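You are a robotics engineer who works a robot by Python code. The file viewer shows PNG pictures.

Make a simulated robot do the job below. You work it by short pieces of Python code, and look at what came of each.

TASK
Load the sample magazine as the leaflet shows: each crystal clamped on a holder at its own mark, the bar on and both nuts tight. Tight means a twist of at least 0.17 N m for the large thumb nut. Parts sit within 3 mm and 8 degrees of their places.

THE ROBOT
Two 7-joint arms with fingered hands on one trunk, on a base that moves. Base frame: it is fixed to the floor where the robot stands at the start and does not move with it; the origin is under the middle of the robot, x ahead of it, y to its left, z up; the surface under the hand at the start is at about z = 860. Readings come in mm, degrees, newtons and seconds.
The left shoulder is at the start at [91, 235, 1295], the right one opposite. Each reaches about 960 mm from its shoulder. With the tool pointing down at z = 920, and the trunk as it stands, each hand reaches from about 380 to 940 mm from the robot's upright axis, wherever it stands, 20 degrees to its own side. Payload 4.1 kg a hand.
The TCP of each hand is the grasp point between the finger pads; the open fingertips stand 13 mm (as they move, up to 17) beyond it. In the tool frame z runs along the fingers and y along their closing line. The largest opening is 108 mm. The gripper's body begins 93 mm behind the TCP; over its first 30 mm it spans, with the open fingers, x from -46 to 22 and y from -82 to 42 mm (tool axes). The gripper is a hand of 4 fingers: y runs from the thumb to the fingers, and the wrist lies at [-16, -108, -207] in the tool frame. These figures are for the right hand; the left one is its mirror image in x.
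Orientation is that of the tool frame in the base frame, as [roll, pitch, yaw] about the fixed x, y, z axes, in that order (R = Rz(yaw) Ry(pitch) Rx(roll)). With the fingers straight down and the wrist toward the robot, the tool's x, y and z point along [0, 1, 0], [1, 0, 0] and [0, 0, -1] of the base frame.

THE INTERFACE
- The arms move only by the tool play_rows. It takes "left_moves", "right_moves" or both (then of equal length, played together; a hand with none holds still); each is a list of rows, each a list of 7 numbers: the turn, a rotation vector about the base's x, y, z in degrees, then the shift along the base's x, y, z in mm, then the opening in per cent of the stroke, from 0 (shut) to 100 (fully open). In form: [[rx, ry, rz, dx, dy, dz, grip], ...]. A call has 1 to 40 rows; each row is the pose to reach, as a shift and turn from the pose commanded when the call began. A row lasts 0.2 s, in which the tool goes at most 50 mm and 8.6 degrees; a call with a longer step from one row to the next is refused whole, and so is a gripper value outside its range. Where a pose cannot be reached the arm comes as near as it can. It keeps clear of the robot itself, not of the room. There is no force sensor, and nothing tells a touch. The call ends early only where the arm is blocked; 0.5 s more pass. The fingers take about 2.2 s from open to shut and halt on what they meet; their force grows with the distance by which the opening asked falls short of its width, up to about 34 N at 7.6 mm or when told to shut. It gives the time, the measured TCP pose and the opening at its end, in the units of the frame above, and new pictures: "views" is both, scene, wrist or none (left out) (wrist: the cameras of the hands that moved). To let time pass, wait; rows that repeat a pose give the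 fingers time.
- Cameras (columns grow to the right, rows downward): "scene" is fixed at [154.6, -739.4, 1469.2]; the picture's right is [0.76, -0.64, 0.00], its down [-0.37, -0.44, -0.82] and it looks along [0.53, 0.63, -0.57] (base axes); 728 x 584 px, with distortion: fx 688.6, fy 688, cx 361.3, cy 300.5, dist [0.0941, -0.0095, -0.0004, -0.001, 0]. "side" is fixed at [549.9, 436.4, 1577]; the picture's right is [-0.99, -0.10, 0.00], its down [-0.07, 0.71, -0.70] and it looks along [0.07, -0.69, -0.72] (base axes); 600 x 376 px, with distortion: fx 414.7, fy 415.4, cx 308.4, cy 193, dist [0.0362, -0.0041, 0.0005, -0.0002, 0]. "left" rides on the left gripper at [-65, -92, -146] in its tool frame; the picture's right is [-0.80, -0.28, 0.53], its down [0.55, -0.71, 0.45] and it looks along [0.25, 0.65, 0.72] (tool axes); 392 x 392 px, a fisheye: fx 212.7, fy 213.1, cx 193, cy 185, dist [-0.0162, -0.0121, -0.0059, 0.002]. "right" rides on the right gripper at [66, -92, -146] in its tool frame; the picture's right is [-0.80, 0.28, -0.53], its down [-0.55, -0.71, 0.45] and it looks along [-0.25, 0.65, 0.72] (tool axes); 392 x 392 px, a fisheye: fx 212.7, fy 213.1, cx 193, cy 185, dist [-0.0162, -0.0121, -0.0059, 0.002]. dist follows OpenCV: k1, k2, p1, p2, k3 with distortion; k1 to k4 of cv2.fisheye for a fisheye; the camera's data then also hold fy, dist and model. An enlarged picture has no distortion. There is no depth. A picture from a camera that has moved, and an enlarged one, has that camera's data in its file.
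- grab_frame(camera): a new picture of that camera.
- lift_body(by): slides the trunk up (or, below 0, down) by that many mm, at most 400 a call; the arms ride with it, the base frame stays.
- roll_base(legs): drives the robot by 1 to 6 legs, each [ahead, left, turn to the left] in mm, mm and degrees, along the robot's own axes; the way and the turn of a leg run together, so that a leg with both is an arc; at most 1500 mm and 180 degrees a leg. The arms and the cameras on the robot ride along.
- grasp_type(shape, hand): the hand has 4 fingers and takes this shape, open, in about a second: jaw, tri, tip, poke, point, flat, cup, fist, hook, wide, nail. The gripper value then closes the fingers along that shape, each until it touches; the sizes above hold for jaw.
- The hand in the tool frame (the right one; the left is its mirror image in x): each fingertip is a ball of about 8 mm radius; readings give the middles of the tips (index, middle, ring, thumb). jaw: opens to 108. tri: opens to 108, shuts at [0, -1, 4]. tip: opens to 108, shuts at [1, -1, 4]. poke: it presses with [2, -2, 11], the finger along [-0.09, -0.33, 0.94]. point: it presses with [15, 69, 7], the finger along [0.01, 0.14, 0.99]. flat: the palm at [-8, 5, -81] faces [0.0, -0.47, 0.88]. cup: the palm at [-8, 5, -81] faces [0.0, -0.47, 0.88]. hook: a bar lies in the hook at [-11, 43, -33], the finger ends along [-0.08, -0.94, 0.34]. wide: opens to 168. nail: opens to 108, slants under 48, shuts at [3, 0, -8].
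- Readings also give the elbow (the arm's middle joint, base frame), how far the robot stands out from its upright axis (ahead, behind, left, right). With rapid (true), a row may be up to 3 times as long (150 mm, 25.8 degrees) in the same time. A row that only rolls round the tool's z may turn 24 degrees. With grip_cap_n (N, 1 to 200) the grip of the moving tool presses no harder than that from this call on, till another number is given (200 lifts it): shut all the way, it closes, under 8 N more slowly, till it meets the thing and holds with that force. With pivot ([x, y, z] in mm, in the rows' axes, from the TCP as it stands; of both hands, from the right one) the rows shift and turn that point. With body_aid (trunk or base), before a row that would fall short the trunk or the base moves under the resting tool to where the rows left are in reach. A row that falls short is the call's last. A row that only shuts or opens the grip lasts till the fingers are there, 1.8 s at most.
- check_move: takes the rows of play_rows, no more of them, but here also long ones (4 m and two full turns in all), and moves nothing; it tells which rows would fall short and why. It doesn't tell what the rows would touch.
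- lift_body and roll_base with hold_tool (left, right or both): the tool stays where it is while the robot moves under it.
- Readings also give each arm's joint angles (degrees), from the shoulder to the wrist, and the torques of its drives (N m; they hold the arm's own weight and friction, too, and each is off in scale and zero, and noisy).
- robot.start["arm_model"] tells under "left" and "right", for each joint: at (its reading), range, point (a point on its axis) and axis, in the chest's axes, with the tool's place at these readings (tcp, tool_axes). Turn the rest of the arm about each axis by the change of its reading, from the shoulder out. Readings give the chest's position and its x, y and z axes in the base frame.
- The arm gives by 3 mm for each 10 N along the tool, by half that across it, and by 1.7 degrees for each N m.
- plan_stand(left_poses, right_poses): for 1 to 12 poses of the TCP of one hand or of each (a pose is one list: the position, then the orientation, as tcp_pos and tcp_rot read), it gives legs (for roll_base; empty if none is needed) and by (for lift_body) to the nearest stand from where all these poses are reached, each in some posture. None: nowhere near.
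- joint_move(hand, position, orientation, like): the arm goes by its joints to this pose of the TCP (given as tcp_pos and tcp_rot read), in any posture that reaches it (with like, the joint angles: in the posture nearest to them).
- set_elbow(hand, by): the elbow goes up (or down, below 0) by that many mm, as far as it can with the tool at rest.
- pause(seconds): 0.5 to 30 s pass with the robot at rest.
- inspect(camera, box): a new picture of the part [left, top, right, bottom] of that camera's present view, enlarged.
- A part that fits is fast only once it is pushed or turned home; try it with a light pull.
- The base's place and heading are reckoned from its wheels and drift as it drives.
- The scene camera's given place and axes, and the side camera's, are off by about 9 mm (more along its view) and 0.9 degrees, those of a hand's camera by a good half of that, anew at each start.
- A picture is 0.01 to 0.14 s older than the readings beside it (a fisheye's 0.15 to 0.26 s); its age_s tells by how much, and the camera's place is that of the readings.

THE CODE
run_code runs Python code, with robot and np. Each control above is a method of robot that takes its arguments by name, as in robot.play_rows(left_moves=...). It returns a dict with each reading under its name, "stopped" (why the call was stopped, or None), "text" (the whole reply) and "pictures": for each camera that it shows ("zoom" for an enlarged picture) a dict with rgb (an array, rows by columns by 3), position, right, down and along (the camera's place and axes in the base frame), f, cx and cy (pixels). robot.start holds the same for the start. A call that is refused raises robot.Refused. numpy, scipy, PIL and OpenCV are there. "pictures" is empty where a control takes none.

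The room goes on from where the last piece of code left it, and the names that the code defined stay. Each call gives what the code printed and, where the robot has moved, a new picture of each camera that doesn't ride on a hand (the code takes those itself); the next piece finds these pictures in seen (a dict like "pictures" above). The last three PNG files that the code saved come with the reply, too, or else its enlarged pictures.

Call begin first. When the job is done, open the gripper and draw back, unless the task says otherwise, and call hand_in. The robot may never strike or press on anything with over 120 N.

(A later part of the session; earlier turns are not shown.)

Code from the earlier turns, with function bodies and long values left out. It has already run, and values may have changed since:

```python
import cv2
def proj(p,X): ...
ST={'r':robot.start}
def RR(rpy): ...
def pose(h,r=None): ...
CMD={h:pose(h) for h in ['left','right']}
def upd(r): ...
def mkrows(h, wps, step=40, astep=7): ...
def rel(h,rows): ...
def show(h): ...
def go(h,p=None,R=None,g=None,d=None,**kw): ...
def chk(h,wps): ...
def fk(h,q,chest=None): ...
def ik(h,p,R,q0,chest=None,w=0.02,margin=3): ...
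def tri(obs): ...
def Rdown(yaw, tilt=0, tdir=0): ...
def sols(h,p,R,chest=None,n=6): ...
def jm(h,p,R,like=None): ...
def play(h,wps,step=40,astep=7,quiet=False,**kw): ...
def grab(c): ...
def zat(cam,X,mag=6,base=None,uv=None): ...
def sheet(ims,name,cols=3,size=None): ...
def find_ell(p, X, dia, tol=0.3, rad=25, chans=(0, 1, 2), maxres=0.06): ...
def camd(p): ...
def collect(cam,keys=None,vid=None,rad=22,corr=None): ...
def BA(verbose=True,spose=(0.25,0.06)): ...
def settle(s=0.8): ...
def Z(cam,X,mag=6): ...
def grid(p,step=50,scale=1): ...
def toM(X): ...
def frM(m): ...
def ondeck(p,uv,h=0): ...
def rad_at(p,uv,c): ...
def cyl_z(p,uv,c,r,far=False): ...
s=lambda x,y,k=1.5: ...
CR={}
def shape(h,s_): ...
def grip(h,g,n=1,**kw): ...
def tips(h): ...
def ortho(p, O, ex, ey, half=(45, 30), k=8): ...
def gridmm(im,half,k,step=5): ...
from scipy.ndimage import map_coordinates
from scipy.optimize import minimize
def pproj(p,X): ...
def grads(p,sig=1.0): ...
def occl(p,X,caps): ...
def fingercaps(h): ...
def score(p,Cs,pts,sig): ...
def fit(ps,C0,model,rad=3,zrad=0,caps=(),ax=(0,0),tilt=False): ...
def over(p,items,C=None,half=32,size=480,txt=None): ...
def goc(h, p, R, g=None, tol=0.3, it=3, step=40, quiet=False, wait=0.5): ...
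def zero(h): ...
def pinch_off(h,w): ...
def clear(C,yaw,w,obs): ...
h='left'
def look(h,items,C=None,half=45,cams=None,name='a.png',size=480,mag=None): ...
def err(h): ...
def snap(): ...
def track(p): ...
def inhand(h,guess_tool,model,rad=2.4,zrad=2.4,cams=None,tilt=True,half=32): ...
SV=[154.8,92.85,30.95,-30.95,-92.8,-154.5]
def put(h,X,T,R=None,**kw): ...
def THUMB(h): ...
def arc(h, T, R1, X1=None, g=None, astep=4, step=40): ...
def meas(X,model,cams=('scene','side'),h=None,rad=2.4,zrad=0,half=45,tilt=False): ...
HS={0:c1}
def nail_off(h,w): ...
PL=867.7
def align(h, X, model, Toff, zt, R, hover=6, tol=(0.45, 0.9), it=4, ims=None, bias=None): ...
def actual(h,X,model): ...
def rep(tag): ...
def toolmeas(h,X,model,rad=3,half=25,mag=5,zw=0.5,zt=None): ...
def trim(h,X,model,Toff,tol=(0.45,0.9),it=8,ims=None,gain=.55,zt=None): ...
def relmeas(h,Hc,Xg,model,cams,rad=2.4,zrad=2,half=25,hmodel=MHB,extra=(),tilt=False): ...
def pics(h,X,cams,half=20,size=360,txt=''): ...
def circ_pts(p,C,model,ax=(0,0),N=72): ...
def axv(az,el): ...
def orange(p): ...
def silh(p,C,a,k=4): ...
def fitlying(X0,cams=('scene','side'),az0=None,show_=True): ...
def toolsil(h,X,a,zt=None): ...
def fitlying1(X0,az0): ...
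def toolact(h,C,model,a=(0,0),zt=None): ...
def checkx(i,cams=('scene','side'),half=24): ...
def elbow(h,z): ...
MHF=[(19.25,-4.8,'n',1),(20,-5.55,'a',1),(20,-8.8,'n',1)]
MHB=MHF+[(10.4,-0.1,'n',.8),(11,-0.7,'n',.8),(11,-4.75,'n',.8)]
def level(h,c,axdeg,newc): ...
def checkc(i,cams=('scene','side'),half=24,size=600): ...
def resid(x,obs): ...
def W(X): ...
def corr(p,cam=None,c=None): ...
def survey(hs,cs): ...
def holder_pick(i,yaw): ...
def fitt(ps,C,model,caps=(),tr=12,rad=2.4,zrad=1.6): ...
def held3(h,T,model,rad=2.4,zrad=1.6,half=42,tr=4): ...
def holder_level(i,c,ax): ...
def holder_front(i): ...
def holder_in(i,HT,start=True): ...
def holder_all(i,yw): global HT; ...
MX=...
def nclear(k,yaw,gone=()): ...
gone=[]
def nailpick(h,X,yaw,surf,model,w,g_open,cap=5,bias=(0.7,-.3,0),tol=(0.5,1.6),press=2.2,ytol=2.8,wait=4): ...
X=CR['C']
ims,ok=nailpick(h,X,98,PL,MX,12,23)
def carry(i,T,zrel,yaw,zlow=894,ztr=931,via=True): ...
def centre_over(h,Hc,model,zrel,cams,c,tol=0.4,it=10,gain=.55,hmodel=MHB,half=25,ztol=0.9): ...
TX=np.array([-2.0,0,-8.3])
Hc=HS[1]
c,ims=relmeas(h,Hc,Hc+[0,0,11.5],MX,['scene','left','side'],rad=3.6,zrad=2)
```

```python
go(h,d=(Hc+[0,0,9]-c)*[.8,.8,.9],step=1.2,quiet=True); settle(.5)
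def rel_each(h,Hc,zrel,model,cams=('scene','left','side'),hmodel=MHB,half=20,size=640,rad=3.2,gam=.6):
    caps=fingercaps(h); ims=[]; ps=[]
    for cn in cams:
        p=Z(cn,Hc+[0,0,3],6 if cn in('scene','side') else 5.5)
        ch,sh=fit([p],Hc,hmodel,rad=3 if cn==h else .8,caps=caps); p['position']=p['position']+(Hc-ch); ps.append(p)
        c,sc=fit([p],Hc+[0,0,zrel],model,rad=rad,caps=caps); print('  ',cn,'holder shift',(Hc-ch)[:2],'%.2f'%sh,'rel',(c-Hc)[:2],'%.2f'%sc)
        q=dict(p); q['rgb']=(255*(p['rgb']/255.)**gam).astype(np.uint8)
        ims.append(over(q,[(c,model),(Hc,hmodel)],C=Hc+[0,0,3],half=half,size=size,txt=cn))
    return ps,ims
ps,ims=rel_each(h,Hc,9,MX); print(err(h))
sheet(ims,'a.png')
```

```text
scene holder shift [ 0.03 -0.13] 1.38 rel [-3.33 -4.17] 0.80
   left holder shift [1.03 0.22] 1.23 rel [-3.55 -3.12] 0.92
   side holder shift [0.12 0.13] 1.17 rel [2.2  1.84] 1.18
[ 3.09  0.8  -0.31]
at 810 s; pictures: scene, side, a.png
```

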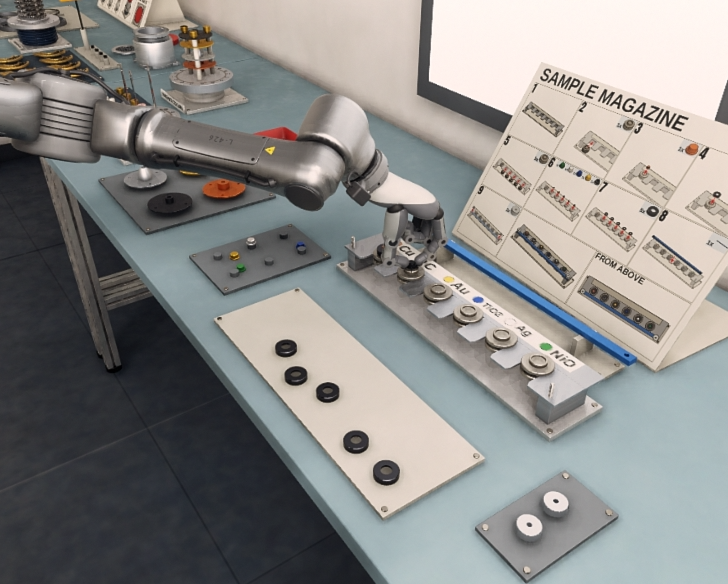

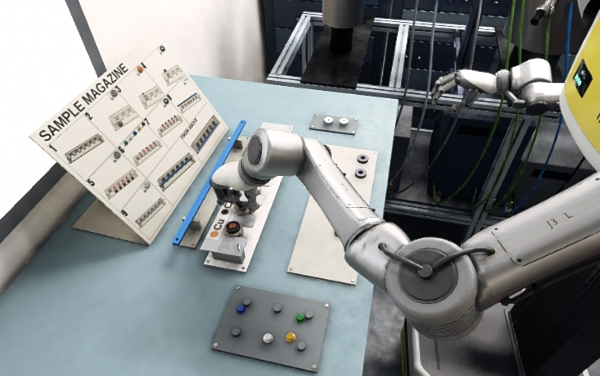

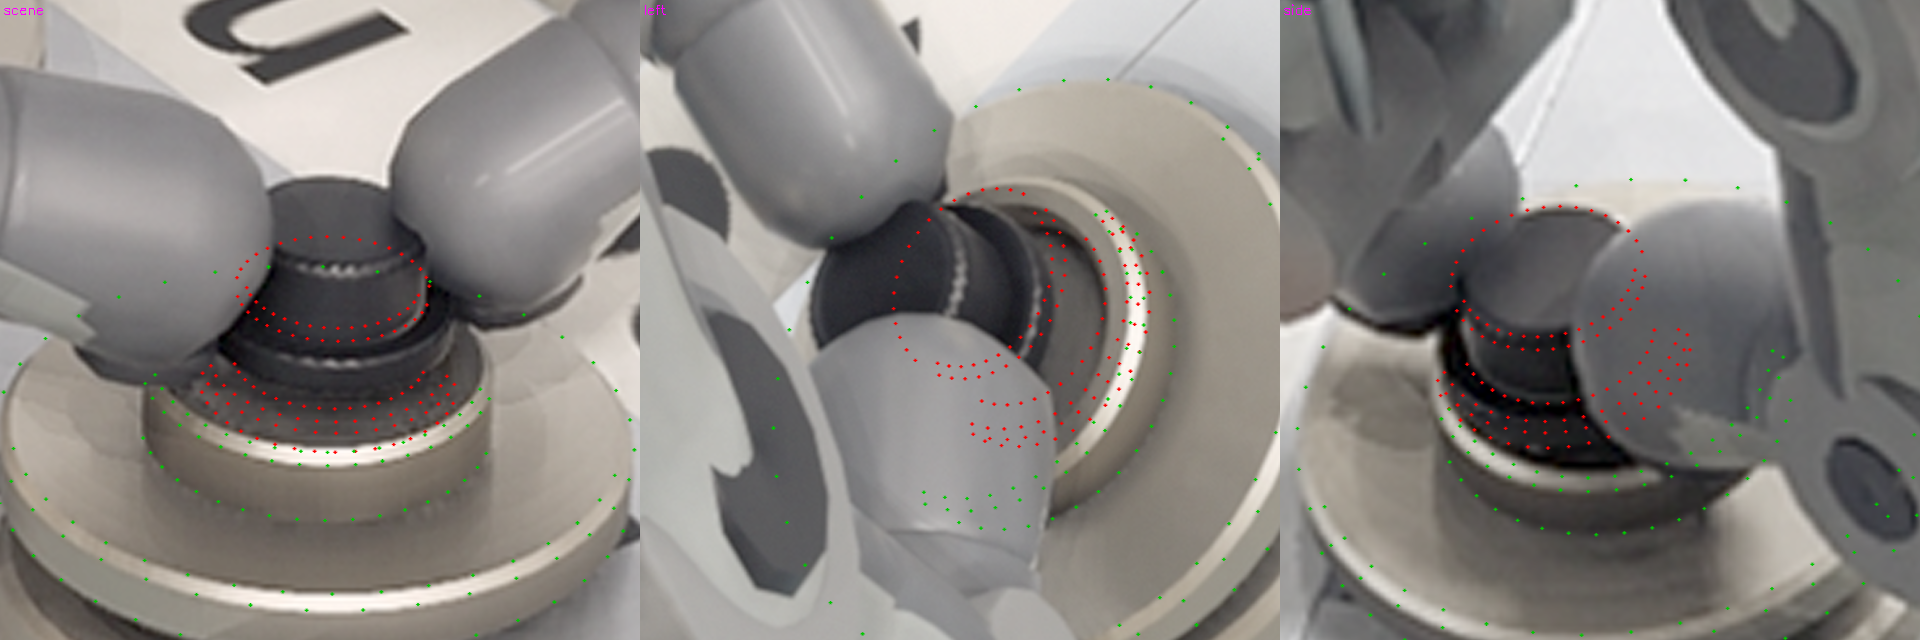

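```python
def prep(p,kind):
    q={k:v for k,v in p.items() if not isinstance(k,tuple)}; im=p['rgb'].astype(np.float32)
    if kind=='dark':
        g=im.mean(2); lo=np.percentile(g,3); t=lo+38
        hl=cv2.morphologyEx((g<t).astype(np.uint8),cv2.MORPH_CLOSE,np.ones((5,5)))>0
        g=np.where(hl,np.minimum(g,t+15),t+15); q['rgb']=np.clip(np.repeat(((g-lo)*2+15)[...,None],3,2),0,255).astype(np.uint8)
    elif kind=='col':
        sat=(im.max(2)-im.min(2))/(im.max(2)+12); m=cv2.morphologyEx((sat>0.36).astype(np.uint8),cv2.MORPH_CLOSE,np.ones((7,7))); m=cv2.GaussianBlur(m.astype(np.float32),(0,0),.7)[...,None]
        q['rgb']=(im*m+(1-m)*120).astype(np.uint8)
    return q
KIND='dark'
def relmeas(h,Hc,Xg,model,cams,rad=2.4,zrad=2,half=25,hmodel=MHB,extra=(),tilt=False,size=480):
    ps=[]; caps=fingercaps(h)+list(extra)
    for cn in cams:
        p=Z(cn,(np.array(Hc)+Xg)/2,6 if cn in('scene','side') else 4.5)
        if cn in('left','right'):
            ch,sh=fit([p],Hc,hmodel,rad=3.2,caps=caps+[(Xg+[0,0,-4],Xg+[0,0,-4],model[-1][0])]); p['position']=p['position']+(Hc-ch); print('   cam shift',(Hc-ch)[:2],'%.2f'%sh,end='')
        ps.append(p)
    qs=[prep(p,KIND) for p in ps]
    out=fit(qs,Xg,model,rad=rad,zrad=zrad,caps=caps,tilt=tilt); c=out[0]; ax=out[2] if tilt else np.zeros(2)
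    print('  rel',c-Hc,'score %.2f'%out[1],'open',ST['r'][h+'_opening'],'err',err(h),np.degrees(ax) if tilt else '')
    ims=[]
    for p in ps:
        q=dict(p); q['rgb']=(255*(p['rgb']/255.)**.7).astype(np.uint8); ims.append(over(q,[(c,model,ax),(Hc,hmodel)],C=(c+Hc)/2,half=half,txt=p['cam'],size=size))
    global QS; QS=qs
    return c,ims
c,ims=relmeas(h,Hc,Hc+[1.5,1.5,9.5],MX,['scene','left','side'],rad=3.2,zrad=2,half=20)
sheet(ims+[over(q,[],C=c,half=20) for q in QS],'a.png')
```

```text
cam shift [0.91 0.21] 1.26  rel [2.45 1.   8.07] score 0.95 open 9.6 err [ 3.09  0.8  -0.31]
at 810 s; pictures: a.png
```

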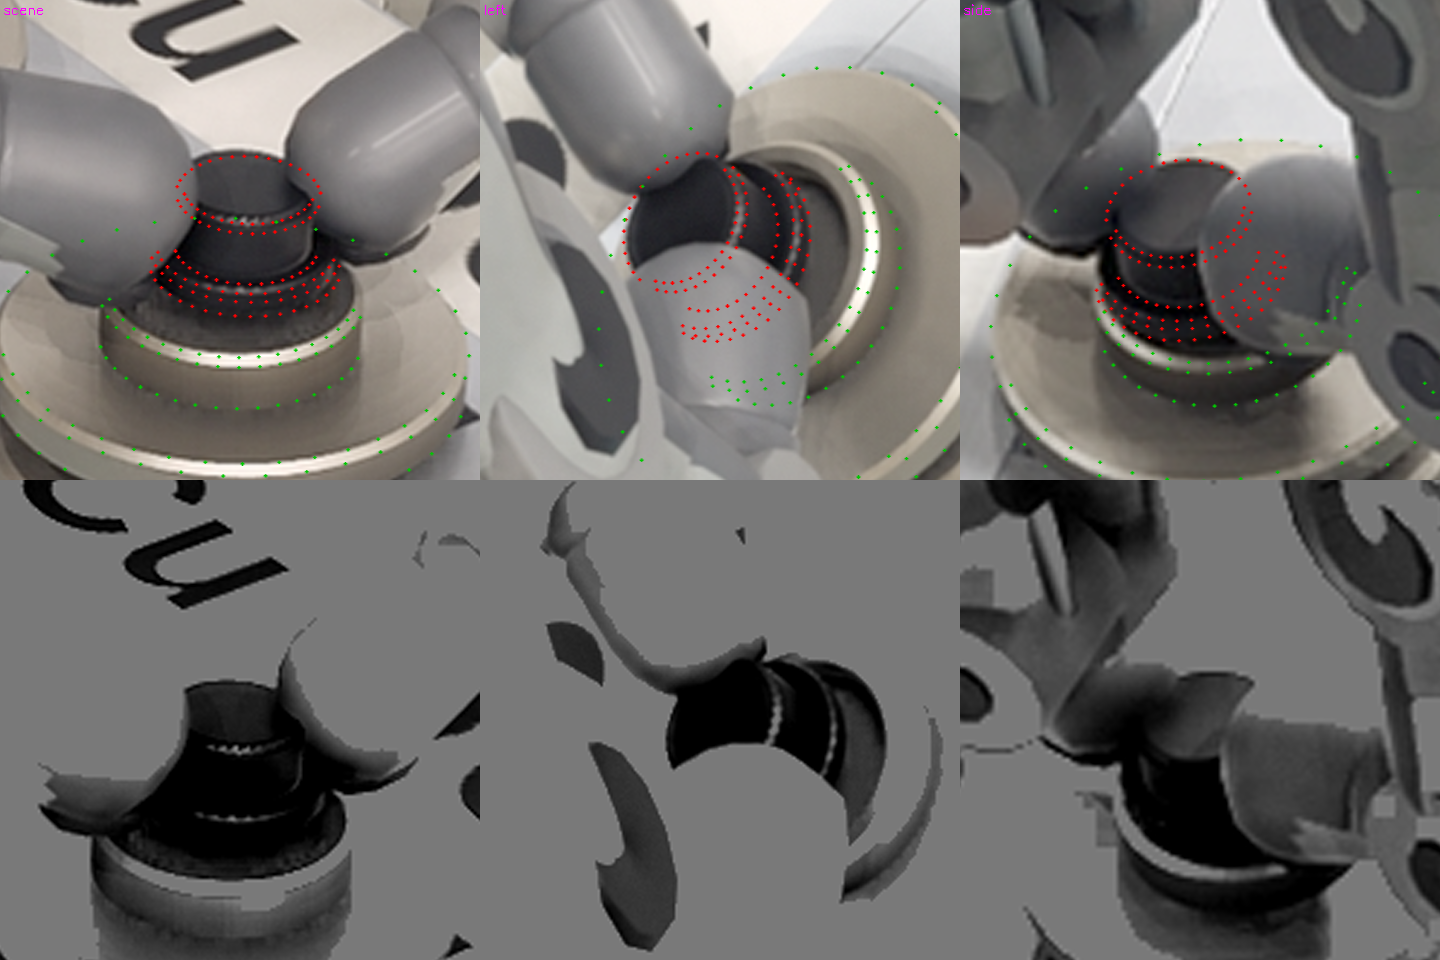

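```python
c,ims,ok=centre_over(h,Hc,MX,8.9,['scene','left','side'],c,half=20); print(ok)
sheet(ims,'a.png')
```

```text
cam shift [ 0.55 -0.73] 1.34  rel [-0.53 -0.09 10.24] score 0.92 open 9.7 err [0.24 0.15 0.19] 
   cam shift [ 0.6 -0.7] 1.29  rel [-0.47 -0.04 10.19] score 0.95 open 9.4 err [-0.06  0.2   1.03] 
   cam shift [ 1.   -0.42] 1.31  rel [-0.25  0.41  9.  ] score 0.96 open 9.4 err [ 1.58  0.38 -0.06] 
   cam shift [ 1.28 -0.15] 1.30  rel [1.89 0.68 6.22] score 0.99 open 9.2 err [ 1.05  0.31 -0.06] 
   cam shift [ 0.37 -1.46] 1.27  rel [2.03 0.34 5.84] score 0.92 open 8.8 err [1.19 0.88 0.76] 
   cam shift [-1.13 -0.47] 1.40  rel [2.3  0.64 6.55] score 0.77 open 8.8 err [ 1.    0.77 -0.12] 
   cam shift [0.1  0.79] 1.31  rel [-1.29 -0.04  9.72] score 0.80 open 8.4 err [ 1.47  0.83 -0.22] 
   cam shift [0.26 0.78] 1.27  rel [-2.96 -0.55 12.67] score 1.10 open 8.6 err [0.76 0.91 0.33] 
   cam shift [0.21 0.2 ] 1.32  rel [-1.81 -0.45 11.5 ] score 1.09 open 8.8 err [0.63 1.3  0.8 ] 
   cam shift [-0.03 -0.45] 1.33  rel [-0.52 -0.15  9.28] score 0.90 open 9.1 err [0.44 1.26 0.03] 
False
at 823 s; pictures: scene, side, a.png
```

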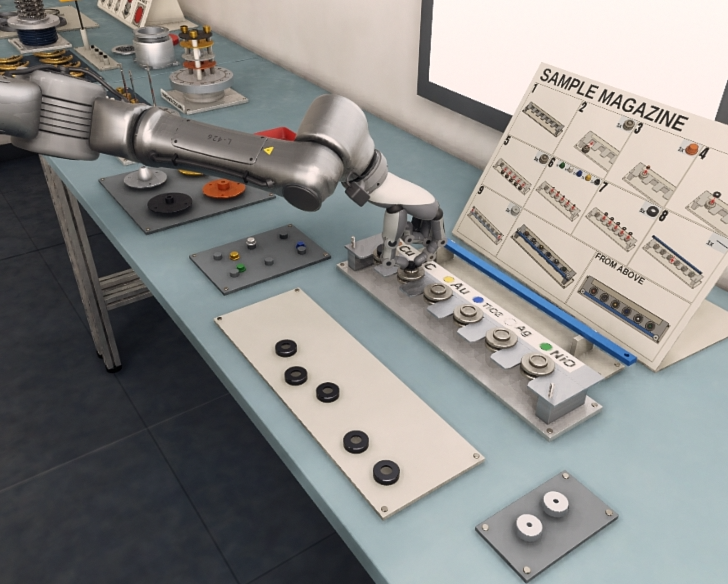

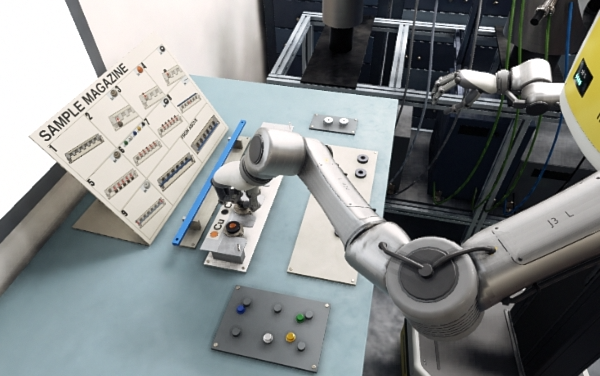

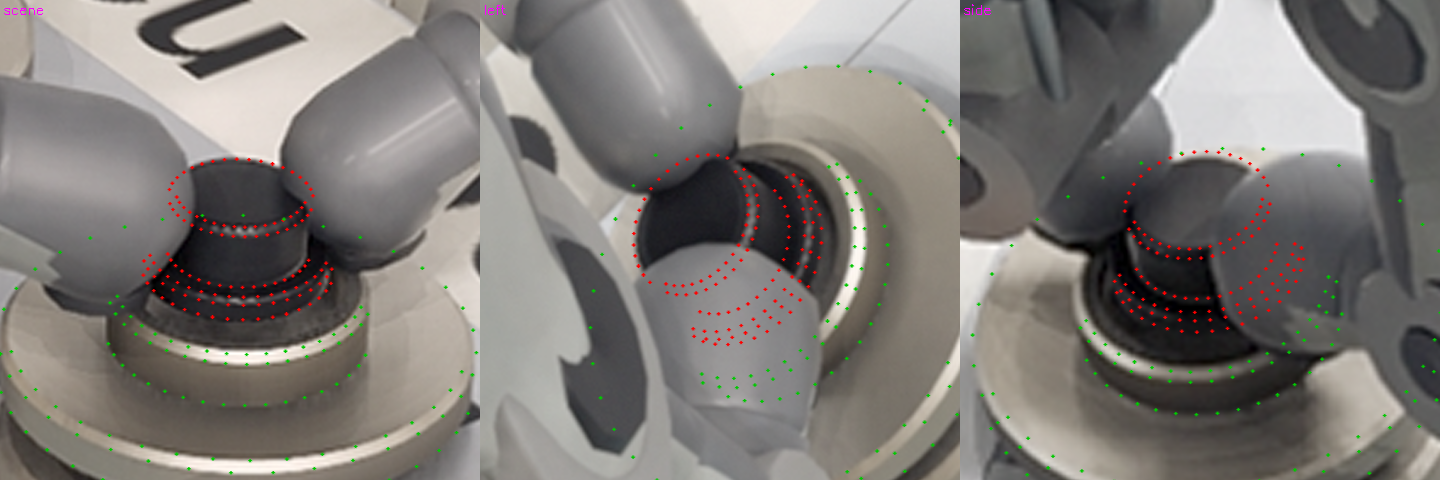

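```python
def fit(ps,C0,model,rad=3,zrad=0,caps=(),ax=(0,0),tilt=False,zpen=0):
    C0=np.array(C0,float)
    def mk(C,ax):
        out=[]
        for p in ps:
            X,T,W_=circ_pts(p,C,model,ax); vis=occl(p,C+X,caps) if len(caps) else np.ones(len(X),bool)
            out.append((X,T,W_*vis+1e-9))
        return out
    pts=mk(C0,ax)
    g=np.arange(-rad,rad+.01,.4); gz=np.arange(-zrad,zrad+.01,.4) if zrad else [0]
    G=np.stack(np.meshgrid(g,g,gz,indexing='ij'),-1).reshape(-1,3)+C0
    sc=sum(score(p,G,q,1.6) for p,q in zip(ps,pts))-zpen*(G[:,2]-C0[2])**2; C=G[np.argmax(sc)]
    pts=mk(C,ax); nd=3 if zrad else 2
    def f(x):
        c=C.copy(); c[:nd]+=x[:nd]
        if tilt: qq=[circ_pts(p,c,model,np.array(ax)+x[nd:]/15)[:2]+(q[2],) for p,q in zip(ps,pts)]
        else: qq=pts
        return -sum(score(p,c,q,1.0)[0] for p,q in zip(ps,qq))+zpen*(c[2]-C0[2])**2
    m=nd+2*tilt
    r=minimize(f,np.zeros(m),method='Nelder-Mead',options=dict(initial_simplex=np.r_[np.zeros((1,m)),np.eye(m)*.25],xatol=.01,fatol=1e-4))
    c=C.copy(); c[:nd]+=r.x[:nd]
    if tilt: return c,-r.fun/len(ps),np.array(ax)+r.x[nd:]/15
    return c,-r.fun/len(ps)
def handpos(h): return 0.6*pose(h)[0]+0.4*CMD[h][0]
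def relmeas(h,Hc,Xg,model,cams,rad=2.4,zrad=2,half=25,hmodel=MHB,extra=(),tilt=False,size=480,zpen=0.12):
    ps=[]; caps=fingercaps(h)+list(extra)
    for cn in cams:
        p=Z(cn,(np.array(Hc)+Xg)/2,6 if cn in('scene','side') else 4.5)
        if cn in('left','right'):
            ch,sh=fit([p],Hc,hmodel,rad=3.2,caps=caps+[(Xg+[0,0,-4],Xg+[0,0,-4],model[-1][0])]); p['position']=p['position']+(Hc-ch)
        ps.append(p)
    qs=[prep(p,KIND) for p in ps]
    out=fit(qs,Xg,model,rad=rad,zrad=zrad,caps=caps,tilt=tilt,zpen=zpen); c=out[0]; ax=out[2] if tilt else np.zeros(2)
    print('  rel',c-Hc,'guess',Xg-Hc,'score %.2f'%out[1],'open',ST['r'][h+'_opening'],'err',err(h),np.degrees(ax) if tilt else '')
    ims=[]
    for p in ps:
        q=dict(p); q['rgb']=(255*(p['rgb']/255.)**.7).astype(np.uint8); ims.append(over(q,[(c,model,ax),(Hc,hmodel)],C=(c+Hc)/2,half=half,txt=p['cam'],size=size))
    global QS,AX; QS=qs; AX=ax
    return c,ims
def centre_over(h,Hc,model,zrel,cams,c,tol=0.45,it=10,gain=.55,hmodel=MHB,half=25,ztol=0.9):
    ims=None; offs=[c-handpos(h)]
    for i in range(it+1):
        e=(Hc+[0,0,zrel])-c
        if i and np.hypot(*e[:2])<tol and abs(e[2])<ztol: return c,ims,True
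        if i==it: break
        d=e*[gain,gain,.85 if i==0 else gain]
        if abs(e[2])<ztol*.6: d[2]=0
        go(h,d=d,step=1.2,quiet=True); settle(.5)
        c,ims=relmeas(h,Hc,handpos(h)+np.median(offs,0),model,cams,rad=2.4,zrad=1.2,hmodel=hmodel,half=half); offs.append(c-handpos(h))
    return c,ims,False
c,ims,ok=centre_over(h,Hc,MX,8.3,['scene','left','side'],c,half=20); print(ok)
sheet(ims,'a.png')
```

```text
rel [1.38 0.33 7.48] guess [0.01 0.18 8.64] score 0.68 open 9.1 err [0.85 1.67 0.36] 
  rel [ 1.34 -0.91  8.26] guess [-0.03  0.36  8.6 ] score 0.57 open 8.9 err [0.91 2.15 0.51] 
  rel [-1.44 -0.63  7.91] guess [-0.24  0.19  8.44] score 0.73 open 7.9 err [0.65 1.15 0.81] 
  rel [-0.44 -1.14  7.65] guess [-0.52 -0.08  8.32] score 0.67 open 9.1 err [-0.15  0.81  0.81] 
  rel [-0.1  -1.26  6.79] guess [-0.16 -0.48  7.68] score 0.69 open 9.1 err [-0.09 -0.22 -0.65] 
  rel [1.13 1.82 7.53] guess [0.13 0.63 8.53] score 0.67 open 8.3 err [ 0.26  0.79 -0.38] 
  rel [-0.98 -0.36 10.27] guess [-0.15 -1.5   9.52] score 1.05 open 8.8 err [ 0.78 -1.41  0.79] 
  rel [ 1.88 -0.78  7.63] guess [1.12 0.48 7.91] score 0.64 open 9.1 err [ 2.04  0.89 -0.32] 
  rel [-1.56  0.57  8.8 ] guess [-0.35 -0.71  8.34] score 0.98 open 8.7 err [ 1.28 -1.14  0.01] 
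  rel [1.64 0.58 6.01] guess [-0.03  1.07  7.58] score 0.69 open 9.3 err [ 0.42  1.68 -1.49] 
False
at 836 s; pictures: scene, side, a.png
```

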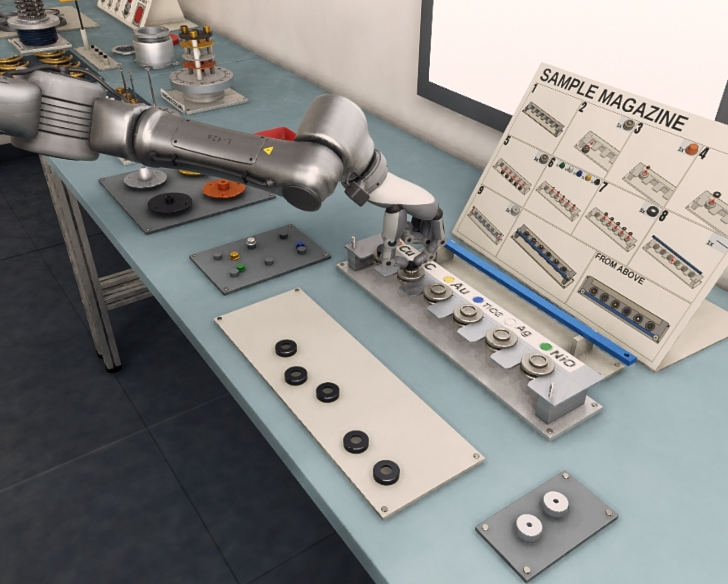

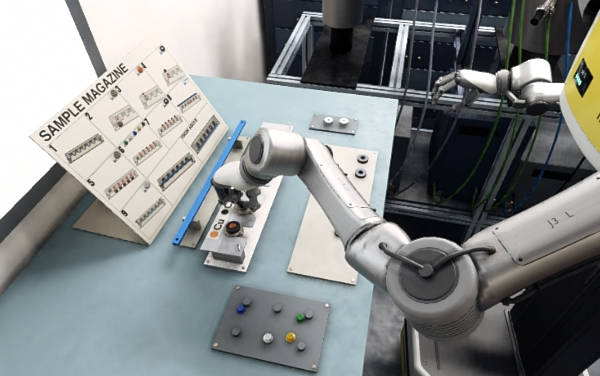

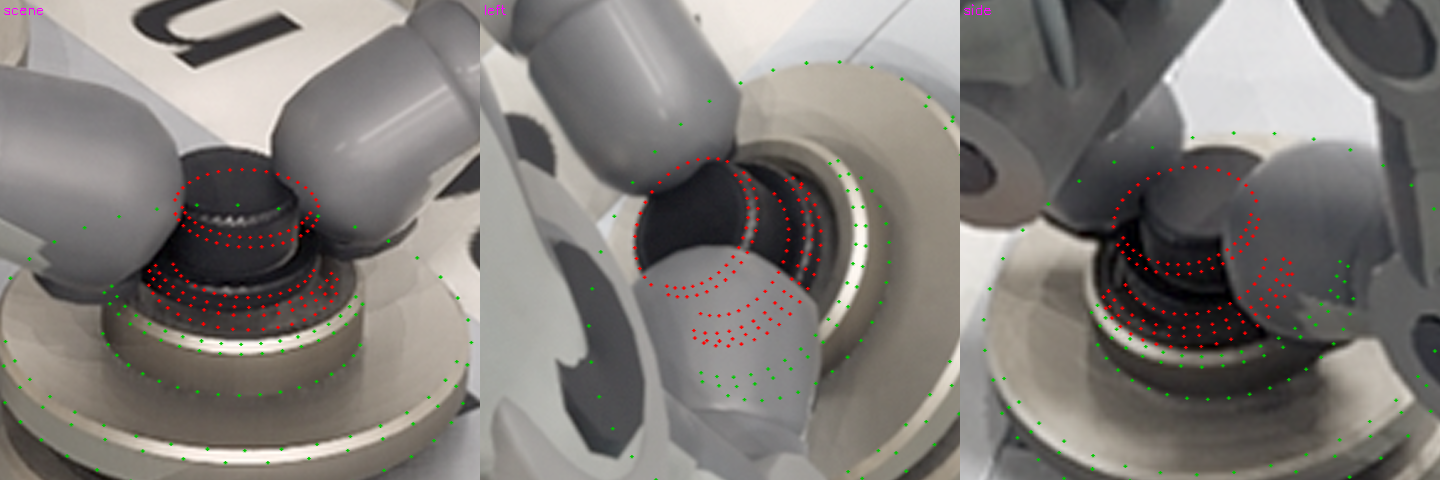

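```python
MXT=[(6,-0.25,'f',1.5),(5.45,0.25,'n',.7),(6,-0.35,'n',.7),(7.5,-5.3,'n',.3),(8,-5.8,'n',.3),(8,-7.2,'n',.3)]
def hp(p):
    g=np.log(p['rgb'].astype(np.float32).mean(2)+12); g=cv2.GaussianBlur(g,(0,0),.8); return g-cv2.GaussianBlur(g,(0,0),2.5)
class Tracker:
    def __init__(s_,h,c,objr,objh,cams=('scene','side'),nail=True):
        s_.h=h; s_.c=np.array(c); s_.ref={}; s_.hp0=handpos(h); P,R=pose(h); T=np.array(ST['r'][h+'_fingertips'],float)
        R=CMD[h][1]; T[3,0]=T[0,0]=(T[3,0]+T[0,0])/2
        w=(T[0,1]-T[3,1])/2; th=np.array([0.8,-w,0]); ix=np.array([-.8,w,0]); base=s_.c+[0,0,objh]
        sph=[(base+R.apply(th+np.array([1,-25,-11.5])*t),6.3) for t in np.linspace(0,1,8)]+[(base+R.apply(ix+np.array([0,17,-9.5])*t),5.2) for t in np.linspace(0,1,8)]
        s_.ims=[]
        for cn in cams:
            p=Z(cn,s_.c); m=np.zeros(p['rgb'].shape[:2],np.uint8)
            for X,r in sph:
                u=pproj(p,X); cv2.circle(m,(int(u[0]),int(u[1])),int(r*p['f']/((X-p['position'])@p['along'])),1,-1)
            X,_,_=circ_pts(p,s_.c,[(objr-.9,0,'a',1),(objr-.9,-5,'a',1)]); cv2.fillConvexPoly(m,cv2.convexHull(pproj(p,s_.c+X).astype(np.int32)),1)
            yy,xx=np.nonzero(m); s_.ref[cn]=(p,yy,xx,hp(p)[yy,xx])
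            im=(255*(p['rgb']/255.)**.7).astype(np.uint8); cv2.drawContours(im,cv2.findContours(m,cv2.RETR_LIST,cv2.CHAIN_APPROX_NONE)[0],-1,(255,0,0),1); q=dict(p); q['rgb']=im; s_.ims.append(over(q,[],C=s_.c,half=50))
    def __call__(s_,quiet=False):
        g=s_.c+handpos(s_.h)-s_.hp0; obs=[]; scs=[]; s_.ps=[]
        for cn,(p0,yy,xx,v) in s_.ref.items():
            p=Z(cn,s_.c); s_.ps.append(p); I=hp(p); u0=pproj(p0,s_.c); d0=np.round(pproj(p,g)-u0).astype(int); n_=int(3.5*p['f']/np.linalg.norm(g-p['position']))
            v=np.tanh(v/.08); v=v-v.mean(); v/=np.linalg.norm(v); I=np.tanh(I/.08)
            def ncc(dx,dy,sub=False):
                w=map_coordinates(I,[yy+dy,xx+dx],order=1) if sub else I[np.clip(yy+dy,0,I.shape[0]-1),np.clip(xx+dx,0,I.shape[1]-1)]
                w=w-w.mean(); return w@v/np.linalg.norm(w)
            b=max(((ncc(d0[0]+a,d0[1]+b_),d0[0]+a,d0[1]+b_) for a in range(-n_,n_+1) for b_ in range(-n_,n_+1)))
            _,x,y=b; f=lambda a,b_:ncc(x+a,y+b_)
            sx=(f(-1,0)-f(1,0))/2/(f(-1,0)-2*b[0]+f(1,0)); sy=(f(0,-1)-f(0,1))/2/(f(0,-1)-2*b[0]+f(0,1))
            obs.append((p,u0+[x+sx,y+sy])); scs.append(round(float(b[0]),2))
        c,e=tri(obs); s_.q=(scs,e[0])
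        return c
go(h,d=[0,0,3.5],step=1.2,quiet=True); settle(.5)
KIND='none'
c,ims=relmeas(h,Hc,Hc+[0,0,12],MXT,['scene','left','side'],rad=2.8,zrad=1.6,half=20,zpen=.03)
TR=Tracker(h,c,6,0.8)
sheet(ims+TR.ims,'a.png')
```

```text
rel [ 0.4  -0.02 12.77] guess [ 0.  0. 12.] score 1.12 open 8.8 err [ 1.62 -0.92 -0.29]
at 837 s; pictures: scene, side, a.png
```

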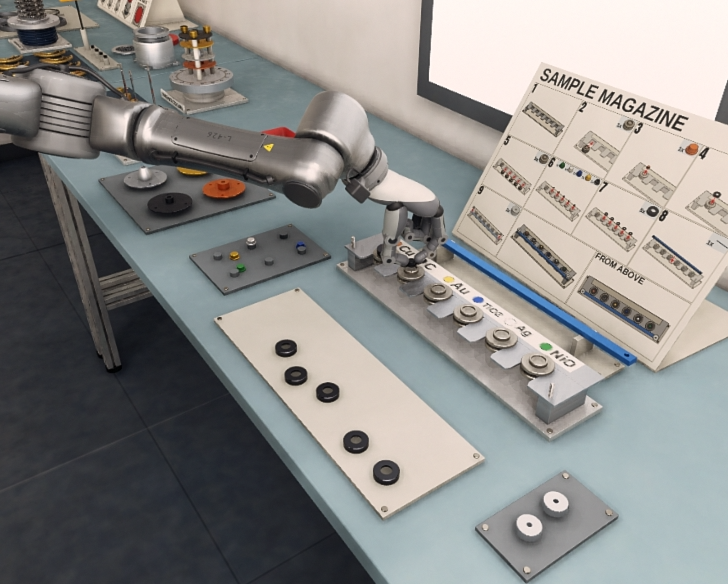

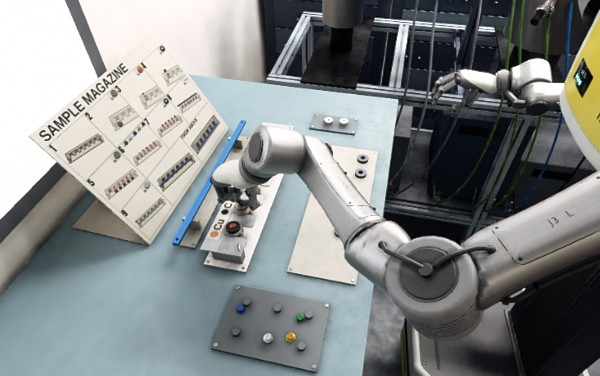

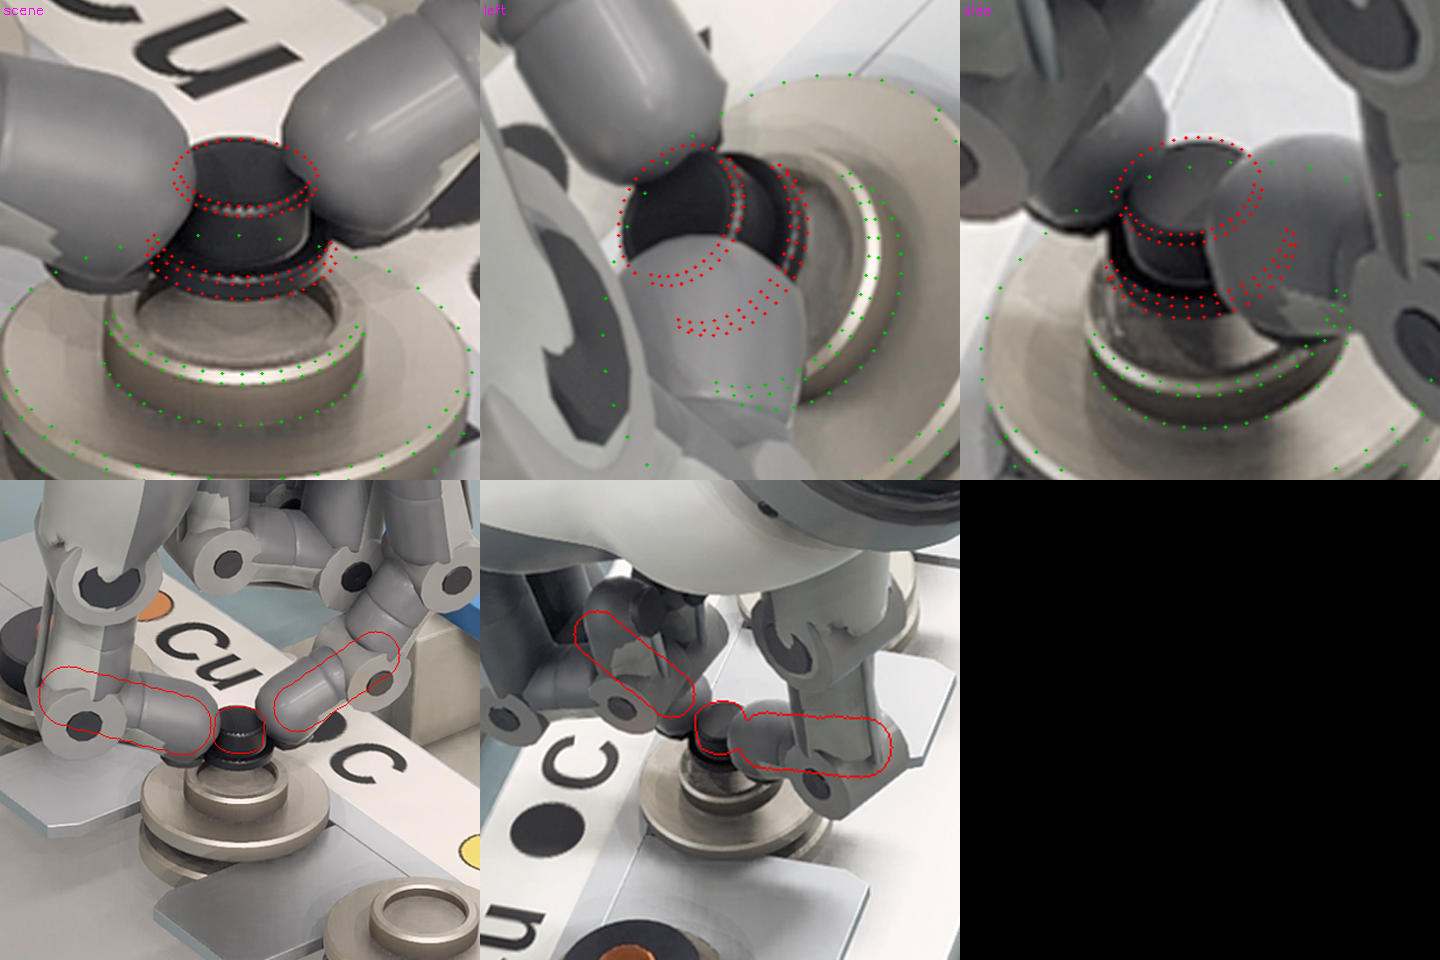

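```python
def track_to(h,TR,goal,tol=.45,zlo=-1.5,zhi=.6,it=14,gain=.6,c=None):
    c=TR() if c is None else c
    for i in range(it+1):
        e=goal-c
        if np.hypot(*e[:2])<tol and zlo<-e[2]<zhi: return c,True
        if i==it: break
        d=e*[gain,gain,.8 if abs(e[2])>2 else gain]
        if zlo*.3<-e[2]<zhi*.7: d[2]=0
        go(h,d=d,step=1.2,quiet=True); settle(.5); c=TR(); print('  off',c-goal,TR.q,'err',err(h))
    return c,False
c,ok=track_to(h,TR,Hc+[0,0,8.4],c=c); print(ok,c-Hc)
ims=[over(p,[(c,MXT),(Hc,MHB)],C=Hc+[0,0,3],half=20) for p in TR.ps]+pics(h,Hc+[0,0,3],[h],size=480)
sheet(ims,'a.png')
```

```text
off [-1.09  0.77  0.71] ([0.9, 0.94], 0.07) err [0.06 0.27 0.2 ]
  off [-0.39  0.16  0.56] ([0.94, 0.89], 0.07) err [-0.19  0.03 -0.17]
True [-0.39  0.16  8.96]
at 840 s; pictures: scene, side, a.png
```

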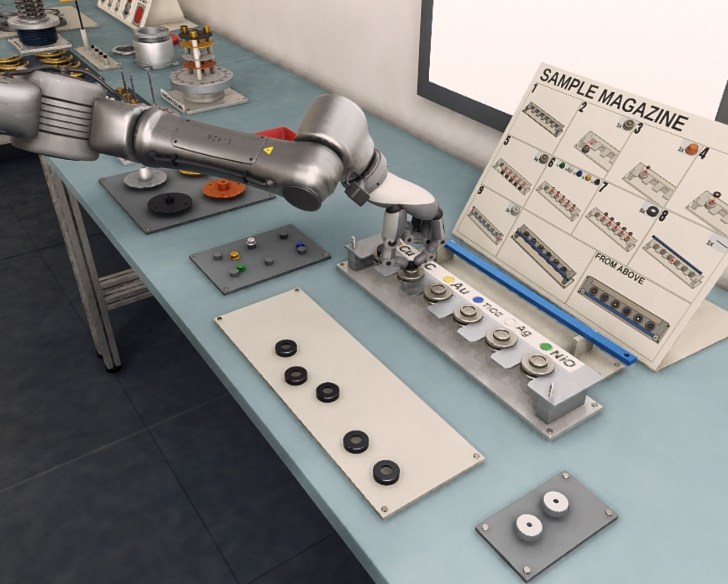

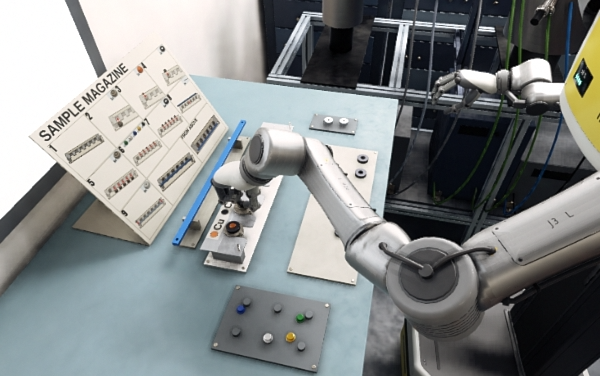

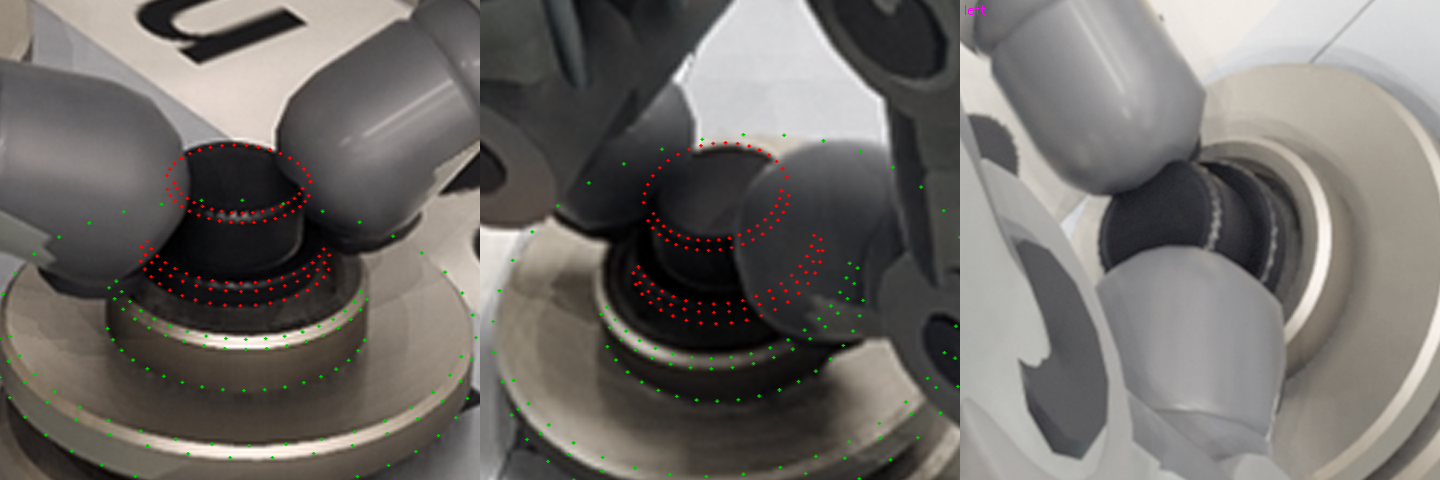

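```python
c,ok=track_to(h,TR,Hc+[0,0,7.7],c=c,tol=.5,zhi=.75,it=8); print(ok,c-Hc)
def release_x(i):
    grip(h,13); settle(.5); grip(h,22); go(h,d=[0,0,12],step=4,quiet=True); go(h,d=[0,0,40],step=15,quiet=True)
    go(h,[600,CMD[h][0][1]+60,985],Rdown(75),quiet=True); settle(.5)
    return checkx(i)
def checkx(i,cams=('scene','side'),half=24):
    Hc,_=meas(HS[i],MHB,cams=cams,rad=1.2,zrad=.4 if len(cams)>1 else 0); HS[i]=Hc
    ps=[Z(cn,Hc) for cn in cams]; c,sc=fit(ps,Hc+[0,0,5.6],MXT[:3],rad=2,zrad=1.6); print('crystal rel',c-Hc,round(sc,2))
    out=[]
    for p in ps:
        q=dict(p); q['rgb']=(255*(p['rgb']/255.)**.75).astype(np.uint8); out.append(over(q,[],C=Hc,half=half,size=600,txt=p['cam']))
    return out
if np.hypot(*(c-Hc)[:2])<.7: sheet(release_x(1),'a.png')
```

```text
off [-0.23  0.64  0.17] ([0.91, 0.92], 0.05) err [ 0.18  1.13 -0.52]
  off [ 0.18 -0.41  0.05] ([0.92, 0.91], 0.07) err [-0.36  0.41 -0.92]
True [ 0.18 -0.41  7.75]
seen at [ 765.48 -145.48  915.44] mag [-14.58  93.46  10.24] score 1.40 
crystal rel [-0.43 -0.12  5.44] 1.59
at 849 s; pictures: scene, side, a.png
```

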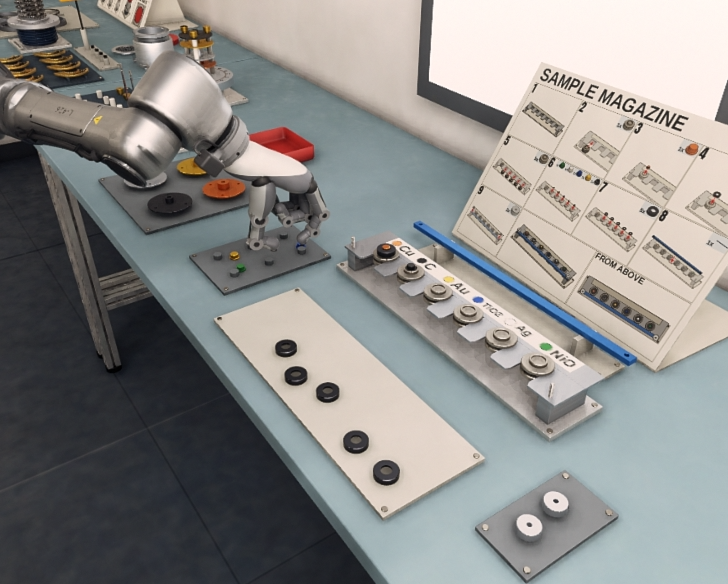

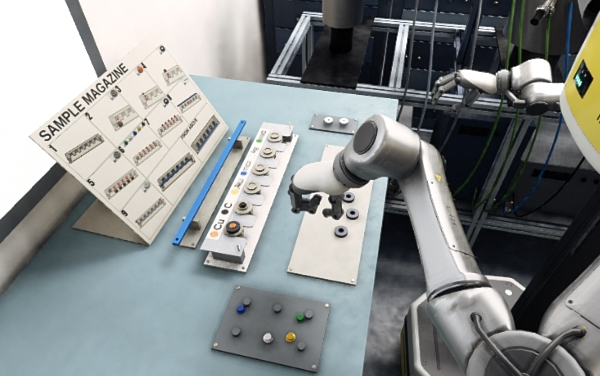

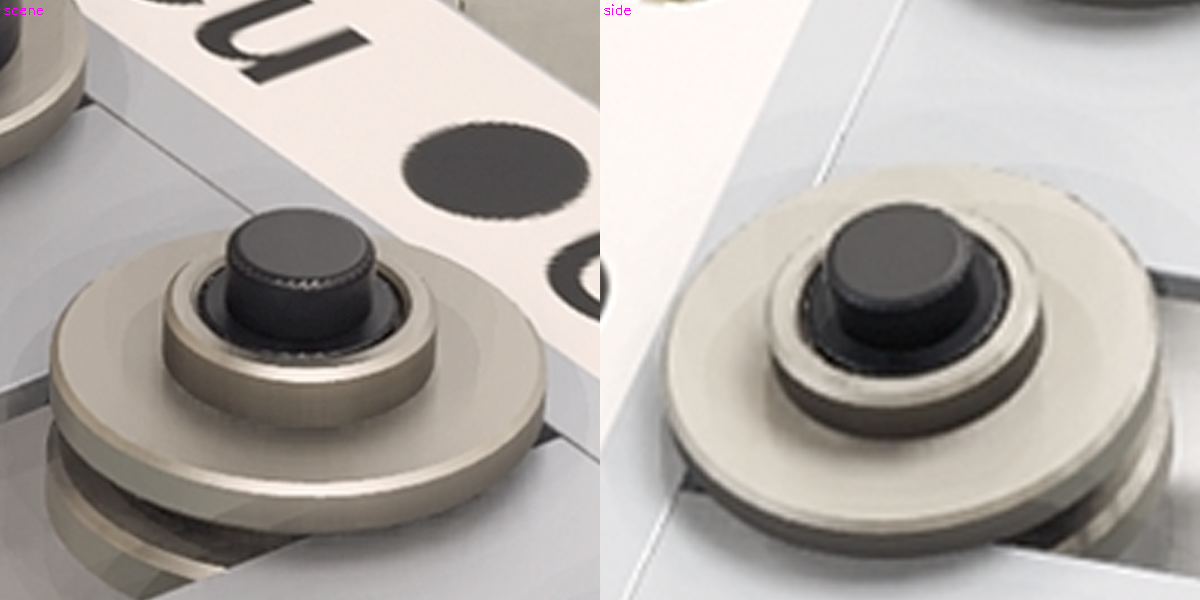

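```python
def xpick(k,yaw,bias=(-0.3,-.3,0),surf=None,**kw):
    X=CR[k]; c,sc=fit([Z('scene',X)],X,MX,rad=1.6); print(k,'moved by',c-X,round(sc,2))
    if np.abs(c-X).max()>.9 or sc<.6: raise RuntimeError('moved?')
    go(h,[X[0],X[1],960],Rdown(yaw),g=23,quiet=True); elbow(h,1200); go(h,[X[0],X[1],915],step=15,quiet=True)
    return nailpick(h,X,yaw,PL if surf is None else surf,MX,12,23,bias=bias,**kw)
ims,ok=xpick('Ti',60); print(ok)
sheet(ims,'a.png')
```

```text
Ti moved by [-1.84 -2.73  0.  ] 0.5
Traceback (most recent call last):
  File "code97", line 7, in <module>
    ims,ok=xpick('Ti',60); print(ok)
           ~~~~~^^^^^^^^^
  File "code97", line 4, in xpick
    if np.abs(c-X).max()>.9 or sc<.6: raise RuntimeError('moved?')
                                      ^^^^^^^^^^^^^^^^^^^^^^^^^^^^
RuntimeError: moved?
at 849 s; pictures: 1881_zoom.png
```

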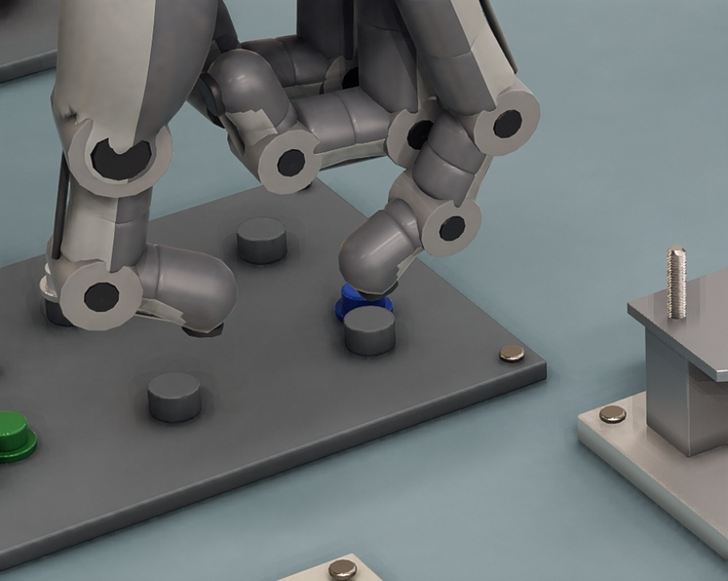

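```python
def xpick(k,yaw,bias=(-0.3,-.3,0),surf=None,**kw):
    X=CR[k]
    go(h,[X[0],X[1],960],Rdown(yaw),g=23,quiet=True); elbow(h,1200); settle(.5)
    p=Z('scene',X); sc=score(p,X,circ_pts(p,X,MXT),1.6)[0]; print(k,'score in place',round(sc,2))
    if sc<.6: raise RuntimeError('moved?')
    go(h,[X[0],X[1],915],step=15,quiet=True)
    return nailpick(h,X,yaw,PL if surf is None else surf,MX,12,23,bias=bias,**kw)
ims,ok=xpick('Ti',60); print(ok)
sheet(ims,'a.png')
```

```text
Ti score in place 1.11
  trim 0 off in tool [ 2.61 -0.56] score 0.97 read err [-0.02 -0.76 -0.3 ]
  trim 1 off in tool [-1.8  -3.01] score 0.90 read err [ 0.63 -0.56 -0.1 ]
  trim 2 off in tool [-0.28 -0.01] score 0.87 read err [ 0.66 -0.13  1.1 ]
  trim 0 off in tool [ 0.04 -1.39] score 0.99 read err [ 0.76 -0.53  1.1 ]
 down: off [-0.14  2.97] read err [0.76 0.07 2.5 ]
  trim 0 off in tool [-0.18 -1.02] score 0.97 read err [ 1.31  0.35 -0.9 ]
 down: off [-1.22  0.09] read err [0.01 0.55 3.9 ]
  trim 0 off in tool [2.26 0.39] score 0.94 read err [ 0.27 -0.62 -1.2 ]
  trim 1 off in tool [-0.44  0.21] score 0.92 read err [ 1.06 -0.48  0.1 ]
 down: off [-0.43 -1.5 ] read err [ 0.76 -0.18  1.8 ]
 opening 9.3 6.9 8.3 [-3.6, 12.4, -8.5] [-1.4, -11.8, -9.4]
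True
at 874 s; pictures: scene, side, a.png
```

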